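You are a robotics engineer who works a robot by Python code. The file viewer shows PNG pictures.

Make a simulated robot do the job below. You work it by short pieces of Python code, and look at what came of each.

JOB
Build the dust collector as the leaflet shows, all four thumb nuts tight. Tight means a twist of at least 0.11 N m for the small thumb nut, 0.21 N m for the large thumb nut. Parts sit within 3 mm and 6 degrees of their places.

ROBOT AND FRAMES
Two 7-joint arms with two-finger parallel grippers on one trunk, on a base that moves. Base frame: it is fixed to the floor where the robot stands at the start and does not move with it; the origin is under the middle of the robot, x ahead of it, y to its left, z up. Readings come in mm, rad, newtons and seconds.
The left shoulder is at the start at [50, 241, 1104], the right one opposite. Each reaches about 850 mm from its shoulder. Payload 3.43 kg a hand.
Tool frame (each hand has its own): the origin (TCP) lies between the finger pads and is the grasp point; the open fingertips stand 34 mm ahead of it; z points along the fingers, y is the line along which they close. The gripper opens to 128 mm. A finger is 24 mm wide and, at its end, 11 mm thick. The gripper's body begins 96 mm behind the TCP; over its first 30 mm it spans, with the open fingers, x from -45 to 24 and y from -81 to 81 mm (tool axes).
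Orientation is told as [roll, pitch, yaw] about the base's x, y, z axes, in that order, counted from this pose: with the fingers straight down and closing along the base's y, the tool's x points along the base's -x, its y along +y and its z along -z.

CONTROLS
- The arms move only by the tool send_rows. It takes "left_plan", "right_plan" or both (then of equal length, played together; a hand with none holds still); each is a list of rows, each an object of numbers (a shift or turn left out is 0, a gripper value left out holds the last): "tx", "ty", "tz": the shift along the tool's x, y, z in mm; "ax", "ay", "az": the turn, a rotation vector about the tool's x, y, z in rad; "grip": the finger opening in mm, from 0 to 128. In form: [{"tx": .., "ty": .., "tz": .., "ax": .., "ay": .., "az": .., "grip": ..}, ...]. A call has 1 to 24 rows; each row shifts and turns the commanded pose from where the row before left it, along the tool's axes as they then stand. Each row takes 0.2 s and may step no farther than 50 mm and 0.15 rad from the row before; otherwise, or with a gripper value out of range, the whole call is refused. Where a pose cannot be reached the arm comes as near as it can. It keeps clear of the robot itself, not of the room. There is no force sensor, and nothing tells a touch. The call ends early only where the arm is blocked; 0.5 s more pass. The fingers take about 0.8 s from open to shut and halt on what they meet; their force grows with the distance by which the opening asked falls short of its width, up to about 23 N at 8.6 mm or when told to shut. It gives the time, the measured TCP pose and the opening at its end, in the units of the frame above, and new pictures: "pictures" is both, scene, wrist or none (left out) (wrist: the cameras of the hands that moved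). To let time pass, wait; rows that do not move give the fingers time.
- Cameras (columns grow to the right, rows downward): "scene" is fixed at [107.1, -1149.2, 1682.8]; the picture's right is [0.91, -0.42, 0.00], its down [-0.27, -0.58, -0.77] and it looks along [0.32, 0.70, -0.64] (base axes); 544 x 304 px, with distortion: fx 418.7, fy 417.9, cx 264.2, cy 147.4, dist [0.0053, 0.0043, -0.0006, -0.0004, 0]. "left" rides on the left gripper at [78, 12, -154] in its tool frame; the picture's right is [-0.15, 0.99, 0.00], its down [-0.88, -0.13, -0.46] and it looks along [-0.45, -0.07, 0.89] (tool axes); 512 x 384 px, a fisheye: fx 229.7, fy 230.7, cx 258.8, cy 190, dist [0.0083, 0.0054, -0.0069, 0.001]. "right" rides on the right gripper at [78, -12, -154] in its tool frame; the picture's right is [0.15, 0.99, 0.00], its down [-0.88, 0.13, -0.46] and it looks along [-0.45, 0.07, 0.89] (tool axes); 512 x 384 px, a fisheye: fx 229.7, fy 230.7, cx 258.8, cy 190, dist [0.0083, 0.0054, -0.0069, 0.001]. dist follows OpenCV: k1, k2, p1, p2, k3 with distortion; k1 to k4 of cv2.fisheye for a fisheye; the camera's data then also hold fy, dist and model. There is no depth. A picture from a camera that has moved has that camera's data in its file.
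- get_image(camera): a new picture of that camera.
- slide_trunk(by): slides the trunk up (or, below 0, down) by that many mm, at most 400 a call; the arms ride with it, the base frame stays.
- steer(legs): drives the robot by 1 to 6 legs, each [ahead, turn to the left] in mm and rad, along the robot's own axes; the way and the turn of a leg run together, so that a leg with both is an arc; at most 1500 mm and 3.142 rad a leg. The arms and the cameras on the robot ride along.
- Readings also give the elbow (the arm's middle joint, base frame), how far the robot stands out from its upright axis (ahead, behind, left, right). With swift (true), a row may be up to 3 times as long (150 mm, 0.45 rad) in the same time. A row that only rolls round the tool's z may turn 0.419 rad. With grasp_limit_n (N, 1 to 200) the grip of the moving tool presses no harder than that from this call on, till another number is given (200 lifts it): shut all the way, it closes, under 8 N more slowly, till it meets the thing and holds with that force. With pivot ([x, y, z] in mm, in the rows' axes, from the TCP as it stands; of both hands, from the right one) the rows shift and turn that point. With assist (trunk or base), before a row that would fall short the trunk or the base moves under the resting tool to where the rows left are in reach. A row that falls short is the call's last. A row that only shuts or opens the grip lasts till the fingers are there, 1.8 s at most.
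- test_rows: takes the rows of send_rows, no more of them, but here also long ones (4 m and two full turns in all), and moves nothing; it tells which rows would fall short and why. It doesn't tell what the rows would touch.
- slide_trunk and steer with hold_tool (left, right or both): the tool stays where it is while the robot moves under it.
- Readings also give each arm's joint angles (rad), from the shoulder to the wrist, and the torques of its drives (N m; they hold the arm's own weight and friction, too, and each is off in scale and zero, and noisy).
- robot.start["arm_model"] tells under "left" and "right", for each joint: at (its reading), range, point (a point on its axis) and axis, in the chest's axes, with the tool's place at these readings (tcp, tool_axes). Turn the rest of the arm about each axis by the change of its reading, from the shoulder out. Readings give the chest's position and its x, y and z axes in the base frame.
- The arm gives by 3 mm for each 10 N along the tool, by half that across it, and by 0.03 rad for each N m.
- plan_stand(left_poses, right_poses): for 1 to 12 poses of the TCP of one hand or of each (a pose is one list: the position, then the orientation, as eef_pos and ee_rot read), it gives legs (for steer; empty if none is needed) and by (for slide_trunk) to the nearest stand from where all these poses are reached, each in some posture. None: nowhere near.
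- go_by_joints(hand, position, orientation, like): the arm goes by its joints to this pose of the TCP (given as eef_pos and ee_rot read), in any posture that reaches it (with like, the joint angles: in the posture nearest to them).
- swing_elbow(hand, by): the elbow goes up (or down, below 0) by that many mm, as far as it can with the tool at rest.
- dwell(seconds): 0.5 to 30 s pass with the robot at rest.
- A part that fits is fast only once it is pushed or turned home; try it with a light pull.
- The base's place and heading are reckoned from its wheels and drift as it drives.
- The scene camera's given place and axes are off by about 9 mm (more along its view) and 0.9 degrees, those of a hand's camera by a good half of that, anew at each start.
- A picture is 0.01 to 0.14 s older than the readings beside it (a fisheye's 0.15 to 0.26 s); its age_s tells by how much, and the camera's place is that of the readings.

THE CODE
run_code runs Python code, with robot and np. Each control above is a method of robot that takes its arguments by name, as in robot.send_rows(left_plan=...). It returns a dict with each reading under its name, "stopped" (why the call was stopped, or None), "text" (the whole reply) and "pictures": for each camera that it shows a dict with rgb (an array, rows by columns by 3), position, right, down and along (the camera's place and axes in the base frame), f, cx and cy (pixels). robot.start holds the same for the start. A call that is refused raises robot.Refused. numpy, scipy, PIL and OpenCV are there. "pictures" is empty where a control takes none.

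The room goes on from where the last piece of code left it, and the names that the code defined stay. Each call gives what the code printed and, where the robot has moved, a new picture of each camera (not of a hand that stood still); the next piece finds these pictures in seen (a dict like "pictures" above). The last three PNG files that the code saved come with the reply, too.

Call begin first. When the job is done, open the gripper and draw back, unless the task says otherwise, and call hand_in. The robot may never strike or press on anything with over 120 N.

Request:
begin()

```text
The code runs in /workdir/runs/start0.
time_s: 0.0
left_eef_pos: [438.4, -47.7, 1045.8]
left_ee_rot: [0.001, 0.001, 0.001]
left_opening: 128.2
left_joint angles: [1.899, 0.024, -1.426, 1.272, -1.295, 1.805, -1.836]
left_joint torques: [13.33, 2.4, 4.9, -2.23, 0.09, 0.09, -0.09]
left_elbow: [342.5, 229.0, 1206.0]
right_eef_pos: [263.4, -353.2, 1084.5]
right_ee_rot: [-0.001, 0.001, 0.0]
right_opening: 128.1
right_joint angles: [0.251, 1.936, 0.391, 2.155, -0.887, 1.862, -2.424]
right_joint torques: [3.62, 7.73, 4.56, -3.26, -0.01, 0.05, 0.03]
right_elbow: [37.7, -529.8, 1221.1]
trunk travel left (down, up): [-275.0, 126.0]
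robot x, y, heading: [3.1, -1.6, 0.001]
stands out: [483.0, 280.0, 295.0, 601.0]
chest position: [-0.2, -0.1, 1103.9]
chest axes: [[1.0, 0.0, 0.0], [0.0, 1.0, 0.0], [0.0, 0.0, 1.0]]
at 0 s; pictures: scene, right, left
```

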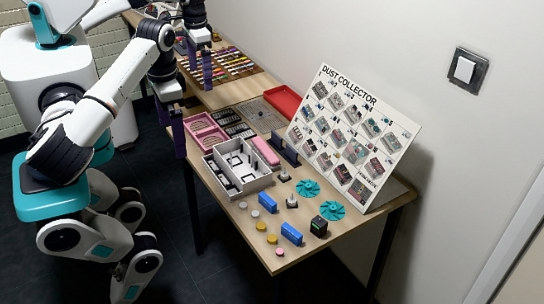

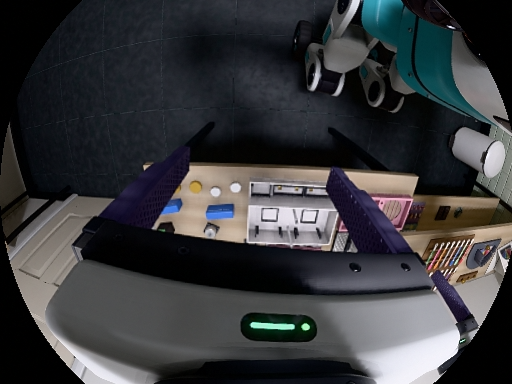

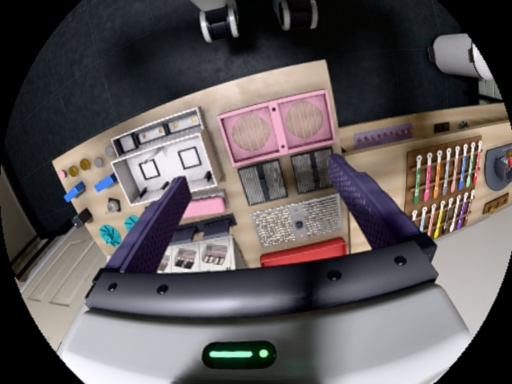

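```python
import cv2, json, os
from PIL import Image
print(os.getcwd())
print(robot.start.keys())
for k,v in robot.start.items():
    if k not in('pictures','text'): print(k, v)
for k,p in robot.start['pictures'].items():
    print(k,{a:(b if a!='rgb' else b.shape) for a,b in p.items()})
def save(p,name,s=3,crop=None):
    im=p['rgb'] if isinstance(p,dict) else p
    if crop is not None:
        x0,y0,x1,y1=crop; im=im[y0:y1,x0:x1]
    im=cv2.resize(im,None,fx=s,fy=s,interpolation=cv2.INTER_CUBIC)
    Image.fromarray(im).save(name+'.png')
P=robot.start['pictures']
save(P['scene'],'a',4,(150,40,450,290))
save(P['left'],'b',3)
```

```text
/workdir/runs/start0
dict_keys(['stopped', 'text', 'time_s', 'left_eef_pos', 'left_ee_rot', 'left_opening', 'left_joint angles', 'left_joint torques', 'left_elbow', 'right_eef_pos', 'right_ee_rot', 'right_opening', 'right_joint angles', 'right_joint torques', 'right_elbow', 'trunk travel left (down, up)', 'robot x, y, heading', 'stands out', 'chest position', 'chest axes', 'pictures', 'arm_model'])
stopped None
time_s 0.0
left_eef_pos [438.4, -47.7, 1045.8]
left_ee_rot [0.001, 0.001, 0.001]
left_opening 128.2
left_joint angles [1.899, 0.024, -1.426, 1.272, -1.295, 1.805, -1.836]
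left_joint torques [13.33, 2.4, 4.9, -2.23, 0.09, 0.09, -0.09]
left_elbow [342.5, 229.0, 1206.0]
right_eef_pos [263.4, -353.2, 1084.5]
right_ee_rot [-0.001, 0.001, 0.0]
right_opening 128.1
right_joint angles [0.251, 1.936, 0.391, 2.155, -0.887, 1.862, -2.424]
right_joint torques [3.62, 7.73, 4.56, -3.26, -0.01, 0.05, 0.03]
right_elbow [37.7, -529.8, 1221.1]
trunk travel left (down, up) [-275.0, 126.0]
robot x, y, heading [3.1, -1.6, 0.001]
stands out [483.0, 280.0, 295.0, 601.0]
chest position [-0.2, -0.1, 1103.9]
chest axes [[1.0, 0.0, 0.0], [0.0, 1.0, 0.0], [0.0, 0.0, 1.0]]
arm_model {'left': {'at': [1.89839, 0.02496, -1.42593, 1.27182, -1.29503, 1.80554, -1.83644], 'range': [[-1.15192, 2.96706], [-0.40143, 2.56563], [-2.56563, 2.56563], [0.03491, 2.51327], [-2.86234, 2.86234], [-2.00713, 2.00713], [-3.00197, 3.00197]], 'point': [[50.0, 176.8, 0.0], [50.0, 241.2, 0.0], [138.0, 243.5, 29.9], [343.0, 229.1, 102.6], [385.8, 145.4, 130.3], [438.2, -46.0, 177.8], [438.2, -46.0, 122.8]], 'axis': [[0.0, -1.0, 0.0], [-0.3218, 0.0, 0.9468], [-0.9465, -0.025, -0.3217], [0.3219, -0.1443, -0.9357], [-0.2568, 0.938, -0.233], [0.9645, 0.2641, 0.0001], [-0.0002, 0.0004, 1.0]], 'slides': [False, False, False, False, False, False, False], 'tcp': [438.3, -46.0, -58.2], 'tool_axes': [[-1.0, -0.0016, -0.0002], [-0.0016, 1.0, -0.0004], [0.0002, -0.0004, -1.0]]}, 'right': {'at': [0.25063, 1.93522, 0.39078, 2.15618, -0.88715, 1.86262, -2.42496], 'range': [[-1.15192, 2.96706], [-0.40143, 2.56563], [-2.56563, 2.56563], [0.03491, 2.51327], [-2.86234, 2.86234], [-2.00713, 2.00713], [-3.00197, 3.00197]], 'point': [[50.0, -176.7, 0.0], [50.0, -241.1, 0.0], [41.8, -328.0, 32.1], [38.8, -528.1, 118.5], [115.5, -481.7, 158.2], [262.8, -353.4, 216.9], [262.8, -353.4, 161.9]], 'axis': [[0.0, -1.0, 0.0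], [-0.9688, 0.0, -0.248], [-0.0884, -0.9343, 0.3453], [-0.5832, 0.3295, 0.7425], [0.7219, 0.6293, 0.2877], [-0.6571, 0.7538, -0.0001], [0.0, -0.0001, -1.0]], 'slides': [False, False, False, False, False, False, False], 'tcp': [262.8, -353.4, -19.1], 'tool_axes': [[-1.0, -0.0004, 0.0], [-0.0004, 1.0, -0.0001], [0.0, -0.0001, -1.0]]}}
scene {'position': array([  107.1, -1149.2,  1682.8]), 'right': array([ 0.9078, -0.4194,  0.    ]), 'down': array([-0.2694, -0.5833, -0.7663]), 'along': array([ 0.3214,  0.6957, -0.6425]), 'f': 418.7, 'cx': 264.2, 'cy': 147.4, 'fy': 417.9, 'dist': array([ 0.0053,  0.0043, -0.0006, -0.0004,  0.    ]), 'model': 'radial', 'age_s': 0.116, 'rgb': (304, 544, 3)}
right {'position': array([ 185.6, -364.9, 1237.9]), 'right': array([-0.1476,  0.9891,  0.0012]), 'down': array([0.8797, 0.1307, 0.4572]), 'along': array([ 0.4521,  0.0685, -0.8893]), 'f': 229.7, 'cx': 258.8, 'cy': 190.0, 'fy': 230.7, 'dist': array([ 0.0083,  0.0054, -0.0069,  0.001 ]), 'model': 'fisheye', 'age_s': 0.179, 'rgb': (384, 512, 3)}
left {'position': array([ 360.4,  -34.2, 1199.5]), 'right': array([1.434e-01, 9.897e-01, 9.000e-04]), 'down': array([ 0.8806, -0.1279,  0.4563]), 'along': array([ 0.4517, -0.0647, -0.8898]), 'f': 229.7, 'cx': 258.8, 'cy': 190.0, 'fy': 230.7, 'dist': array([ 0.0083,  0.0054, -0.0069,  0.001 ]), 'model': 'fisheye', 'age_s': 0.219, 'rgb': (384, 512, 3)}
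at 0 s; pictures: a.png, b.png
```

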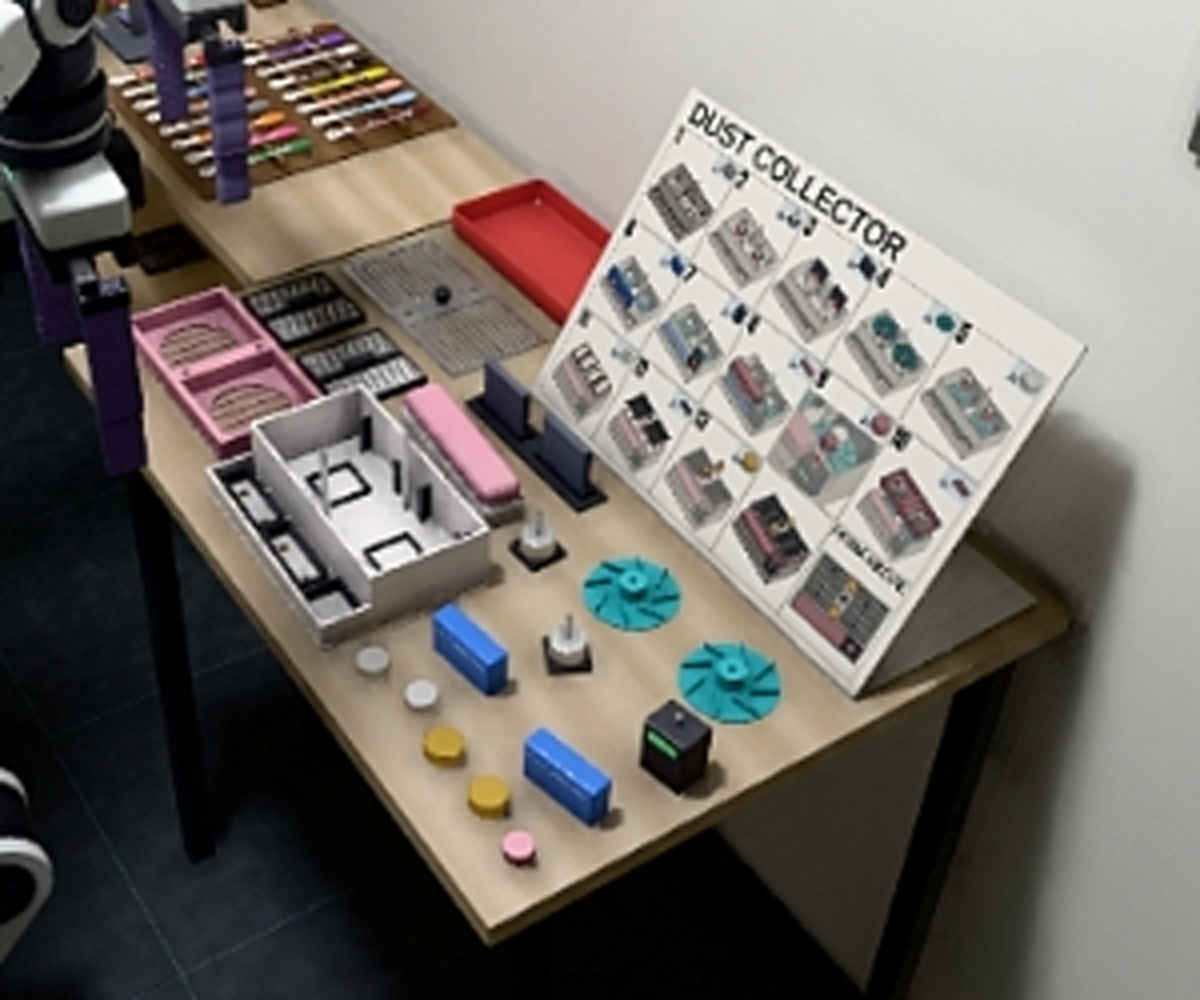

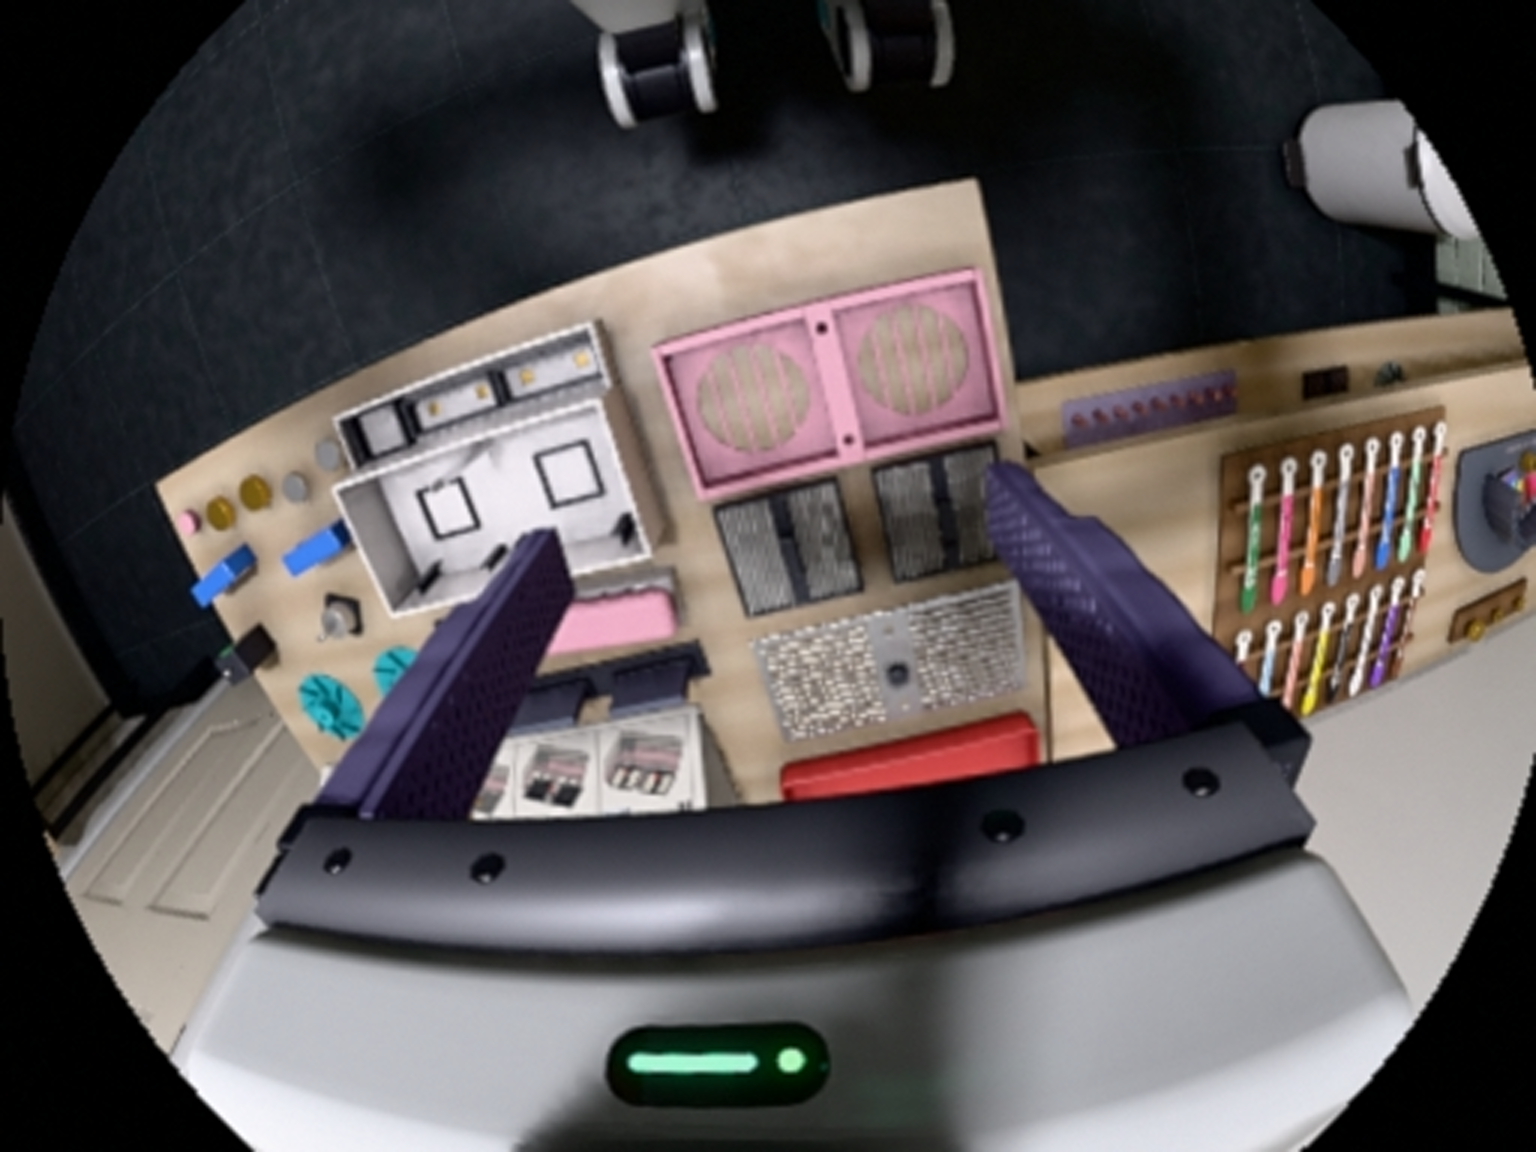

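```python
lib = r'''
import numpy as np, cv2, pickle
from PIL import Image
from scipy.spatial.transform import Rotation as Rot
R0=np.diag([-1.,1,-1])
def rpy2R(r): return Rot.from_euler('xyz',r).as_matrix()@R0
def R2rpy(R): return Rot.from_matrix(R@R0).as_euler('xyz')
def camR(p): return np.stack([p['right'],p['down'],p['along']],1)
def orth(R):
    u,s,v=np.linalg.svd(R); return u@v
def ray(p,uv):
    uv=np.asarray(uv,float); one=uv.ndim==1; uv=np.atleast_2d(uv)
    x=(uv[:,0]-p['cx'])/p['f']; y=(uv[:,1]-p['cy'])/p['fy']
    if p['model']=='fisheye':
        td=np.hypot(x,y)+1e-12; t=td.copy(); k=p['dist']
        for i in range(10):
            t=td/(1+k[0]*t**2+k[1]*t**4+k[2]*t**6+k[3]*t**8)
        d=np.stack([np.sin(t)*x/td,np.sin(t)*y/td,np.cos(t)],1)
    else:
        K=np.array([[p['f'],0,p['cx']],[0,p['fy'],p['cy']],[0,0,1]])
        n=cv2.undistortPoints(uv.reshape(-1,1,2),K,np.asarray(p['dist'])).reshape(-1,2)
        d=np.c_[n,np.ones(len(n))]; d/=np.linalg.norm(d,axis=1)[:,None]
    d=d@camR(p).T
    return d[0] if one else d
def proj(p,X):
    X=np.asarray(X,float); one=X.ndim==1; sh=X.shape[:-1]; X=X.reshape(-1,3)
    c=(X-p['position'])@camR(p)
    if p['model']=='fisheye':
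        r=np.hypot(c[:,0],c[:,1])+1e-12; t=np.arctan2(r,c[:,2]); k=p['dist']
        tt=np.minimum(t,1.45)
        td=t*(1+k[0]*tt**2+k[1]*tt**4+k[2]*tt**6+k[3]*tt**8)
        x=td*c[:,0]/r; y=td*c[:,1]/r
    else:
        x=c[:,0]/c[:,2]; y=c[:,1]/c[:,2]; k=p['dist']; r2=x*x+y*y
        f=1+k[0]*r2+k[1]*r2**2+k[4]*r2**3
        x,y=x*f+2*k[2]*x*y+k[3]*(r2+2*x*x), y*f+k[2]*(r2+2*y*y)+2*k[3]*x*y
    uv=np.stack([x*p['f']+p['cx'],y*p['fy']+p['cy']],1)
    return uv[0] if one else uv.reshape(sh+(2,))
def onz(p,uv,z):
    d=ray(p,uv); t=(z-p['position'][2])/d[...,2]
    return p['position']+d*t[...,None] if d.ndim>1 else p['position']+d*t
def tri(obs):
    A=np.zeros((3,3)); b=np.zeros(3)
    for p,uv in obs:
        d=ray(p,uv); M=np.eye(3)-np.outer(d,d); A+=M; b+=M@p['position']
    X=np.linalg.solve(A,b)
    return X,[round(float(np.linalg.norm(proj(p,X)-uv)),1) for p,uv in obs]
def save(p,name,s=3,crop=None):
    im=p['rgb'] if isinstance(p,dict) else p
    if crop is not None:
        x0,y0,x1,y1=crop; im=im[y0:y1,x0:x1]
    if s!=1: im=cv2.resize(im,None,fx=s,fy=s,interpolation=cv2.INTER_CUBIC)
    Image.fromarray(im).save(name+'.png')
def plane_view(p,O,U,V,w,h,s):
    """picture of plane O+u*U+v*V, u in 0..w, v in 0..h (mm), s px/mm"""
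    u,v=np.meshgrid((np.arange(int(w*s))+.5)/s,(np.arange(int(h*s))+.5)/s)
    X=np.asarray(O,float)+u[...,None]*np.asarray(U,float)+v[...,None]*np.asarray(V,float)
    uv=proj(p,X).astype(np.float32)
    return cv2.remap(p['rgb'],uv[...,0],uv[...,1],cv2.INTER_CUBIC)
def top(p,cx,cy,z,wx,wy,s,grid=10,marks=(),gain=1.0):
    """top view: up=+x, right=-y."""
    im=plane_view(p,[cx+wx/2,cy+wy/2,z],[0,-1,0],[-1,0,0],wy,wx,s)
    if gain!=1: im=(255*(im/255.)**(1/gain)).astype(np.uint8)
    im=np.ascontiguousarray(im)
    def px(x,y): return (int(round(((cy+wy/2-y)*s-.5)*16)),int(round(((cx+wx/2-x)*s-.5)*16)))
    if grid:
        for x in np.arange(np.ceil((cx-wx/2)/grid)*grid,cx+wx/2,grid):
            v=px(x,0)[1]//16; cv2.line(im,(0,v),(8,v),(255,255,0),1); cv2.line(im,(im.shape[1]-8,v),(im.shape[1],v),(255,255,0),1)
            cv2.putText(im,'%d'%x,(10,v+4),0,.4,(255,0,0),1,cv2.LINE_AA)
        for y in np.arange(np.ceil((cy-wy/2)/grid)*grid,cy+wy/2,grid):
            u=px(0,y)[0]//16; cv2.line(im,(u,0),(u,8),(255,255,0),1); cv2.line(im,(u,im.shape[0]-8),(u,im.shape[0]),(255,255,0),1)
            cv2.putText(im,'%d'%y,(u-16,20),0,.4,(255,0,0),1,cv2.LINE_AA)
        for x in np.arange(np.ceil((cx-wx/2)/grid)*grid,cx+wx/2,grid):
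            for y in np.arange(np.ceil((cy-wy/2)/grid)*grid,cy+wy/2,grid):
                cv2.circle(im,px(x,y),16,(0,255,0),-1,cv2.LINE_AA,4)
    for m in marks:
        m=np.atleast_2d(m)
        if len(m)==1:
            cv2.circle(im,px(m[0][0],m[0][1]),48,(255,0,0),1,cv2.LINE_AA,4)
        else:
            cv2.polylines(im,[np.array([px(a[0],a[1]) for a in m])],True,(255,0,0),1,cv2.LINE_AA,4)
    return im
'''
open('lib.py','w').write(lib); exec(lib)
np.set_printoptions(precision=2,suppress=True,linewidth=150)
S=P['scene'];L=P['left'];Rr=P['right']
def sc(u,v): return (150+(u+.5)/4-.5,40+(v+.5)/4-.5)
def lc(u,v): return ((u+.5)/3-.5,(v+.5)/3-.5)
print(tri([(S,sc(490,932)),(L,lc(157,484)),(Rr,(143,164))]))
print(tri([(S,sc(65,350)),(L,lc(975,180)),(Rr,(417,175))]))
print(tri([(S,sc(519,846)),(L,lc(186,521))]))
print(tri([(S,sc(443,293)),(L,lc(897,672))]))
print(tri([(S,sc(535,385)),(L,lc(697,708))]))
print(tri([(S,sc(252,421)),(L,lc(601,398))]))
print(tri([(S,sc(372,577)),(L,lc(335,486))]))
```

```text
(array([ 396.94, -609.01,  763.36]), [6.9, 5.8, 1.4])
(array([316.07,  96.97, 755.91]), [7.1, 8.3, 3.5])
(array([ 436.12, -564.55,  776.74]), [5.9, 5.9])
(array([638.04,   7.78, 797.28]), [4.3, 7.5])
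(array([ 657.69, -140.52,  787.74]), [4.3, 6.6])
(array([ 409.45, -140.08,  827.69]), [5.8, 11.1])
(array([ 429.11, -338.75,  823.39]), [5.8, 8.5])
at 0 s; pictures: none, as the robot has not moved
```

```python
A=onz(S,sc(535,385),765);B=onz(S,sc(857,697),765);print(A,B)
for q in [(693,88),(1088,347)]:
    for y in ([A[1]] if q[0]<800 else [B[1]]):
        d=ray(S,sc(*q)); print(S['position']+d*(y-S['position'][1])/d[1])
for n,q in dict(c1=(490,932),c2=(65,350),c3=(1072,615)).items(): print(n,onz(S,sc(*q),760))
print(robot.test_rows(right_plan=[dict(tx=-100)]))
print(robot.plan_stand(right_poses=[[550,-350,950,0,-0.6,0]]))
```

```text
[ 654.21 -126.22  765.  ] [ 701.01 -545.22  765.  ]
[ 788.33 -126.22 1026.6 ]
[ 826.82 -545.22 1039.78]
c1 [ 379.96 -606.45  760.  ]
c2 [292.18 104.41 760.  ]
c3 [ 899.73 -542.49  760.  ]
{'stopped': None, 'text': 'every row is in reach', 'every row is in reach': '', 'pictures': {}}
{'stopped': None, 'text': 'legs: []\nby: 0.0', 'legs': [], 'by': 0.0, 'pictures': {}}
at 0 s; pictures: scene
```

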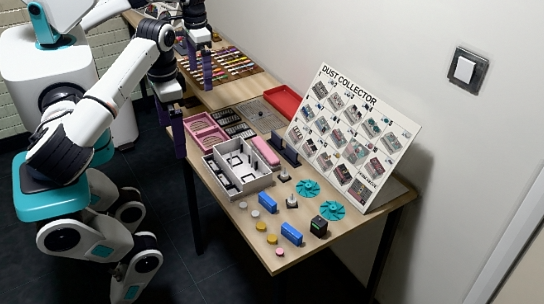

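```python
lib2 = r'''
ST={}; CMD={}; LOG=[]
def upd(r):
    for k,v in r.items():
        if k not in('pictures','text'): ST[k]=v
    return r
def meas(h): return np.array(ST[h+'_eef_pos'],float), rpy2R(ST[h+'_ee_rot'])
def sync(h): CMD[h]=meas(h)
def mkrows(p0,Ra,p1,Rb,step=30,astep=0.12,grip=None,n=None):
    p1=np.asarray(p1,float)
    rv=Rot.from_matrix(Ra.T@Rb).as_rotvec()
    if n is None: n=max(1,int(np.ceil(max(np.linalg.norm(p1-p0)/step,np.linalg.norm(rv)/astep)-1e-9)))
    rows=[];R=Ra.copy()
    for i in range(n):
        t=R.T@((p1-p0)/n); a=rv/n
        row=dict(tx=float(t[0]),ty=float(t[1]),tz=float(t[2]),ax=float(a[0]),ay=float(a[1]),az=float(a[2]))
        if grip is not None: row['grip']=float(grip)
        rows.append(row); R=R@Rot.from_rotvec(a).as_matrix()
    return rows
def applyrows(p,R,rows):
    p=p.copy();R=R.copy()
    for r in rows:
        p=p+R@np.array([r.get('tx',0),r.get('ty',0),r.get('tz',0)]); R=R@Rot.from_rotvec([r.get('ax',0),r.get('ay',0),r.get('az',0)]).as_matrix()
    return p,R
class Stop(Exception): pass
def send(h,rows,**kw):
    for i in range(0,len(rows),24):
        ch=rows[i:i+24]
        r=upd(robot.send_rows(**{h+'_plan':ch},**kw))
        CMD[h]=applyrows(*CMD[h],ch)
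        if r['stopped'] or 'short' in r['text']:
            print('STOPPED',r['text']); sync(h); raise Stop(str(r['stopped']))
    return r
def rep(h):
    p,R=meas(h); c,Rc=CMD[h]
    print(h,'at',p,'rpy',np.round(np.degrees(R2rpy(R)),2),'err',p-c,'aerr',np.round(np.degrees(Rot.from_matrix(R@Rc.T).as_rotvec()),2),'open',ST[h+'_opening'])
def asR(R):
    R=np.asarray(R,float)
    return R if R.ndim==2 else rpy2R(np.radians(R))
def go(h,p=None,R=None,grip=None,step=30,astep=0.12,test=True,quiet=False,**kw):
    p0,Ra=CMD[h]
    p=p0 if p is None else np.asarray(p,float); R=Ra if R is None else asR(R)
    rows=mkrows(p0,Ra,p,R,step,astep,grip)
    if test:
        t=robot.test_rows(**{h+'_plan':rows if len(rows)<=24 else mkrows(p0,Ra,p,R,n=24)})
        if 'every row is in reach' not in t['text']:
            print('TEST',t['text']); raise Stop('unreachable')
    r=send(h,rows,**kw)
    if not quiet: rep(h)
    return r
def rel(h,d,**kw): return go(h,CMD[h][0]+np.asarray(d,float),**kw)
def grip(h,g,**kw):
    r=send(h,[dict(grip=float(g))],**kw); return r
def snap(cam,tag=''):
    r=robot.get_image(camera=cam); upd(r)
    p=dict(r['pictures'][cam]); p['cam']=cam; p['tag']=tag
    if cam!='scene': p['tcp'],p['R']=meas(cam); p['open']=ST[cam+'_opening']
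    p['id']=len(LOG); LOG.append(p)
    if 'fixcam' in globals(): fixcam(p)
    return p
CAMP={'left':np.array([78,12,-154.]),'right':np.array([78,-12,-154.])}
'''
open('lib2.py','w').write(lib2); exec(lib2)
upd(robot.start); sync('left'); sync('right')
r=go('left',[400,200,1080],[0,0,0])
print(r['text'])
```

```text
left at [ 400.6  202.4 1079. ] rpy [-0.17  0.17  0.11] err [ 0.6  2.4 -1. ] aerr [-0.17  0.17  0.11] open 128.2
time_s: 2.3
left_eef_pos: [400.6, 202.4, 1079.0]
left_ee_rot: [-0.003, 0.003, 0.002]
left_opening: 128.2
left_joint angles: [2.107, 0.789, -1.56, 1.803, -1.1, 1.85, -2.056]
left_joint torques: [10.73, -1.76, 4.97, -2.89, 0.16, 0.19, -0.09]
left_elbow: [248.9, 447.4, 1226.2]
right_eef_pos: [263.5, -353.3, 1084.3]
right_ee_rot: [-0.001, 0.001, 0.0]
right_opening: 128.1
right_joint angles: [0.251, 1.932, 0.389, 2.159, -0.89, 1.862, -2.424]
right_joint torques: [3.57, 8.2, 4.43, -3.1, -0.03, 0.05, 0.02]
right_elbow: [37.7, -529.8, 1221.1]
left joints allow a turn about the tool's z of: [0.873, -5.411]
trunk travel left (down, up): [-275.0, 126.0]
robot x, y, heading: [3.1, -1.6, 0.001]
stands out: [446.0, 280.0, 508.0, 601.0]
chest position: [1.0, 0.5, 1104.5]
chest axes: [[1.0, -0.0001, -0.0002], [0.0001, 1.0, 0.0002], [0.0002, -0.0002, 1.0]]
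at 2 s; pictures: scene, left
```

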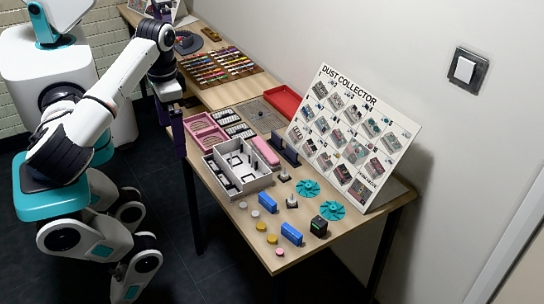

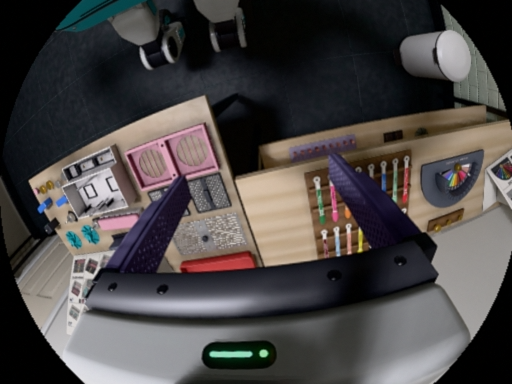

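```python
r=go('right',[450,-350,1050],[0,-35,0])
print(r['text'])
r=robot.get_image(camera='right'); print(r.keys(), r['text'])
p=snap('right'); save(p,'a',3)
```

```text
right at [ 449.6 -349.1 1051.1] rpy [ -0.06 -34.84   0.06] err [-0.4  0.9  1.1] aerr [-0.05  0.16  0.02] open 128.1
time_s: 4.2
left_eef_pos: [400.1, 202.1, 1079.4]
left_ee_rot: [0.0, -0.001, 0.002]
left_opening: 128.2
left_joint angles: [2.107, 0.785, -1.56, 1.801, -1.1, 1.852, -2.054]
left_joint torques: [10.24, -0.99, 4.81, -3.18, 0.03, 0.19, -0.1]
left_elbow: [250.6, 444.9, 1224.2]
right_eef_pos: [449.6, -349.1, 1051.1]
right_ee_rot: [-0.001, -0.608, 0.001]
right_opening: 128.1
right_joint angles: [-0.052, 1.936, 0.389, 2.176, -1.499, 1.162, -2.365]
right_joint torques: [6.27, 7.6, 5.28, -2.5, -0.45, -0.38, 0.0]
right_elbow: [74.5, -529.2, 1222.1]
right joints allow a turn about the tool's z of: [5.411, -0.524]
trunk travel left (down, up): [-275.0, 126.0]
robot x, y, heading: [3.1, -1.6, 0.001]
stands out: [479.0, 280.0, 507.0, 601.0]
chest position: [0.7, 0.7, 1104.6]
chest axes: [[1.0, 0.0, 0.0001], [0.0, 1.0, -0.0001], [-0.0001, 0.0001, 1.0]]
dict_keys(['stopped', 'text', 'taken', 'pictures']) taken
at 4 s; pictures: scene, right, a.png
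```

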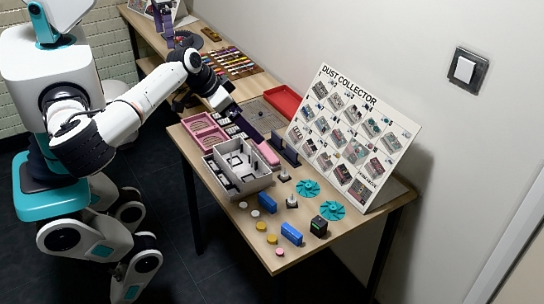

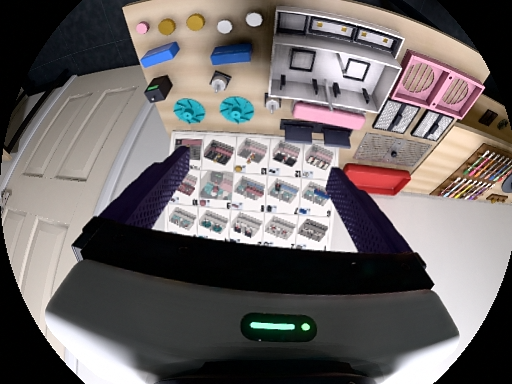

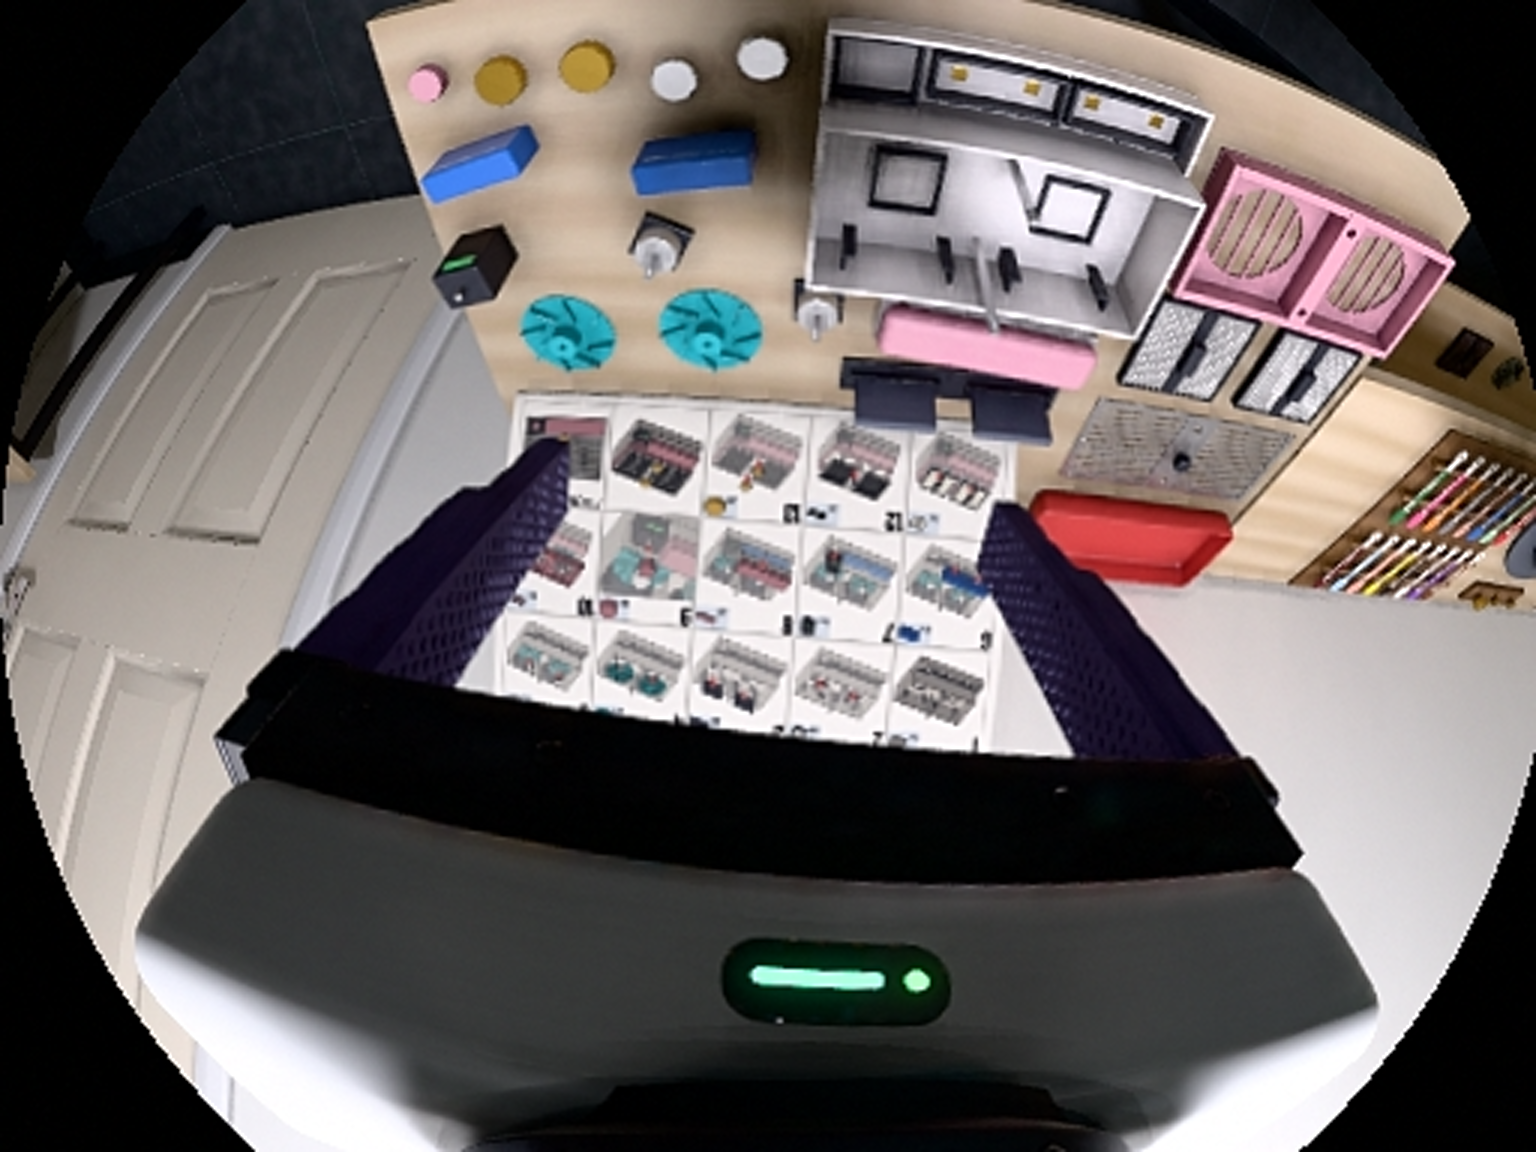

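```python
p1=p
go('right',[520,-350,1120],[0,-60,0])
p2=snap('right'); save(p2,'a',3)
```

```text
right at [ 519.9 -350.9 1121.5] rpy [  0.34 -59.99  -0.23] err [-0.1 -0.9  1.5] aerr [0.17 0.01 0.07] open 128.1
at 6 s; pictures: scene, right, a.png
```

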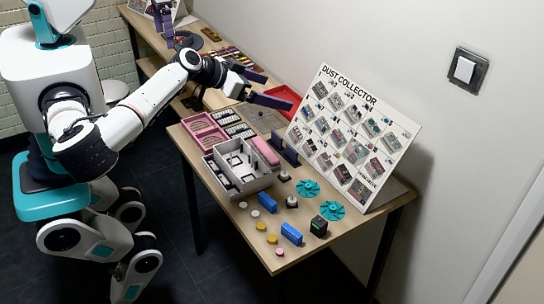

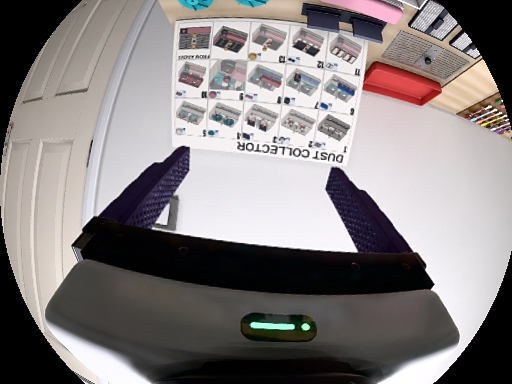

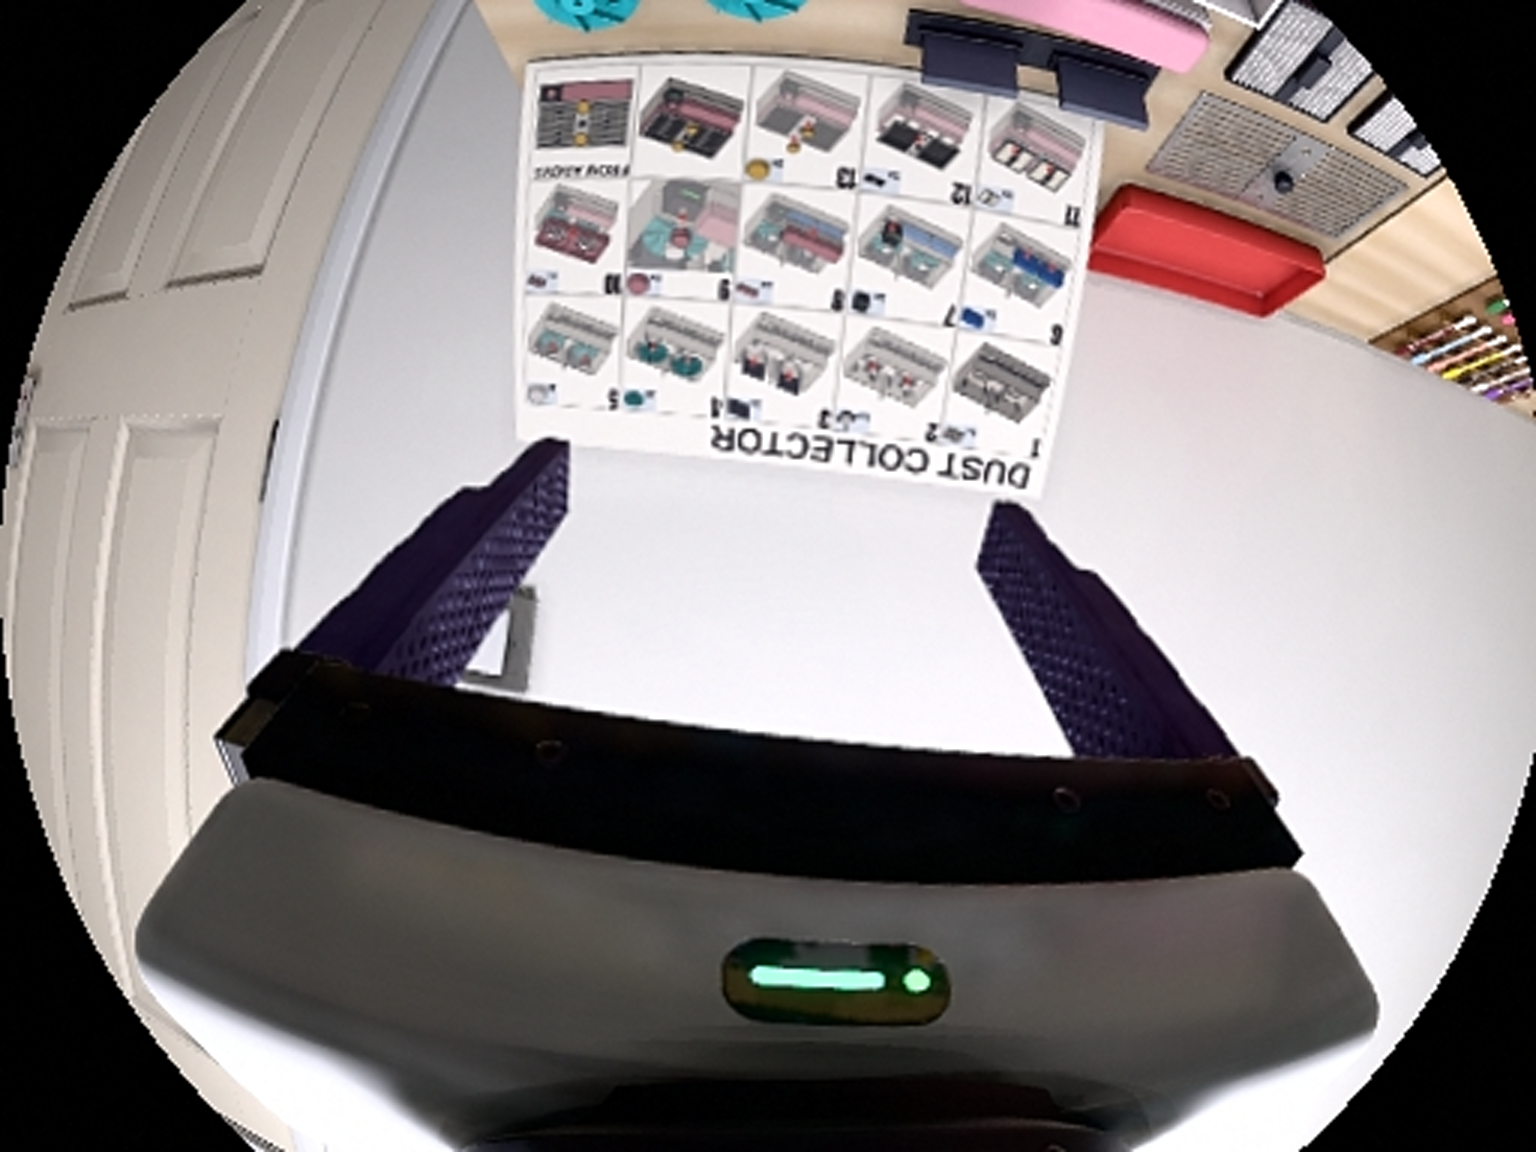

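```python
BR=tri([(p1,lc(517,393)),(p2,lc(527,61)),(S,sc(857,697))]);print(BR)
TR=tri([(p2,lc(517,437)),(S,sc(1088,347))]);print(TR)
TL=tri([(p2,lc(1040,497)),(S,sc(693,88))]);print(TL)
BL=tri([(p1,lc(1016,425)),(S,sc(535,385)),(L,lc(697,708))]);print(BL)
print(tri([(p1,lc(713,506)),(p2,lc(758,169)),(S,sc(750,462))]))
print(tri([(p1,lc(908,633)),(p2,lc(972,318)),(S,sc(676,264))]))
BR,TR,TL,BL=BR[0],TR[0],TL[0],BL[0]
LU=(TR-TL+BR-BL); LU[2]=0; LU/=np.linalg.norm(LU); LV=(BL-TL+BR-TR); LV-=LU*(LV@LU); LV/=np.linalg.norm(LV); LN=np.cross(LV,LU); print(LU,LV,LN)
save(plane_view(p2,TL-10*LU-10*LV,LU,LV,450,320,3),'a',1)
```

```text
(array([ 700.95, -550.77,  784.64]), [1.5, 3.4, 3.9])
(array([ 839.92, -534.2 , 1029.28]), [0.5, 0.4])
(array([ 768.3 , -161.06, 1041.94]), [2.9, 1.9])
(array([ 661.09, -148.  ,  784.75]), [5.7, 5.0, 7.0])
(array([ 705.34, -380.73,  866.97]), [0.9, 3.2, 2.7])
(array([ 715.27, -237.67,  944.75]), [1.1, 1.3, 0.1])
[ 0.14 -0.99  0.  ] [-0.43 -0.06 -0.9 ] [-0.89 -0.13  0.44]
at 6 s; pictures: a.png
```

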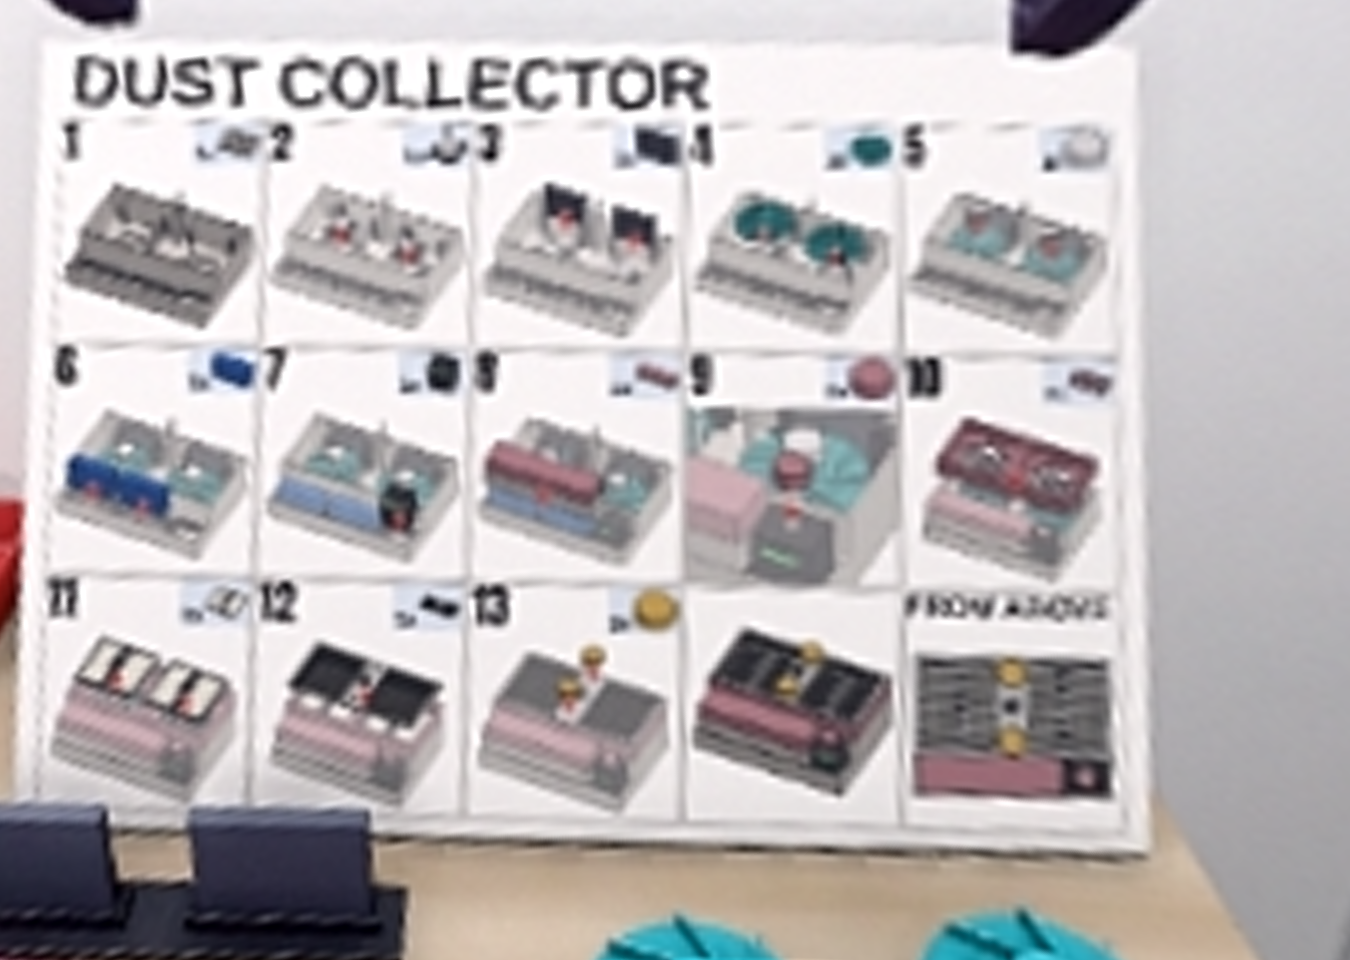

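```python
LO=np.array([705.3,-380.7,867.])
def lclear(p,R):
    pts=np.array([[x,y,34] for x in(-12,12) for y in(-76,76)])
    return ((p+pts@R.T-LO)@LN).min()
LP=[]
R=asR([0,-68,8])
def lpose(u,v,clear=40):
    # camera looks at leaflet point (u,v from top-left) along -LN tilted slightly
    X=TL+u*LU+v*LV; X=X-LN*((X-LO)@LN)
    for d in np.arange(120,400,2.):
        C=X+d*LN; p=C-R@CAMP['right']
        if lclear(p,R)>clear: return p,C,d
for u,v in[(70,70),(190,70),(310,70),(310,150),(190,150),(70,150)]:
    print(lpose(u,v))
for u,v in[(70,70),(190,70),(310,70),(310,150),(190,150),(70,150)]:
    p,C,d=lpose(u,v); go('right',p,R); LP.append(snap('right','leaf'))
save(plane_view(LP[0],TL-10*LU-10*LV,LU,LV,400,290,3.5),'a',1)
save(plane_view(LP[3],TL-10*LU-10*LV,LU,LV,400,290,3.5),'b',1)
```

```text
(array([ 710.44, -228.5 , 1094.96]), array([ 541.78, -264.32, 1080.33]), np.float64(224.0))
(array([ 727.51, -347.28, 1094.96]), array([ 558.85, -383.1 , 1080.33]), np.float64(224.0))
(array([ 744.57, -466.06, 1094.96]), array([ 575.91, -501.88, 1080.33]), np.float64(224.0))
(array([ 709.93, -471.04, 1023.03]), array([ 541.27, -506.86, 1008.4 ]), np.float64(224.0))
(array([ 692.86, -352.26, 1023.03]), array([ 524.2 , -388.08, 1008.4 ]), np.float64(224.0))
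(array([ 675.79, -233.48, 1023.03]), array([ 507.13, -269.3 , 1008.4 ]), np.float64(224.0))
right at [ 710.8 -227.9 1095.2] rpy [ -0.29 -68.01   8.25] err [0.36 0.6  0.24] aerr [-0.1  -0.03 -0.02] open 128.1
right at [ 728.  -348.3 1096.6] rpy [ -0.11 -68.01   8.02] err [ 0.49 -1.02  1.64] aerr [-0.04 -0.02 -0.08] open 128.1
right at [ 743.6 -464.8 1095.4] rpy [ -0.11 -67.95   8.02] err [-0.97  1.26  0.44] aerr [-0.05  0.04 -0.08] open 128.1
right at [ 710.  -469.3 1023.7] rpy [ -0.34 -68.07   8.37] err [0.07 1.74 0.67] aerr [-0.12 -0.09  0.05] open 128.1
right at [ 692.8 -351.3 1023. ] rpy [ -0.4  -68.01   8.14] err [-0.06  0.96 -0.03] aerr [-0.15 -0.03 -0.24] open 128.1
right at [ 675.6 -233.5 1022.9] rpy [ -0.17 -67.95   8.08] err [-0.19 -0.02 -0.13] aerr [-0.07  0.04 -0.08] open 128.1
at 14 s; pictures: scene, right, a.png, b.png
```

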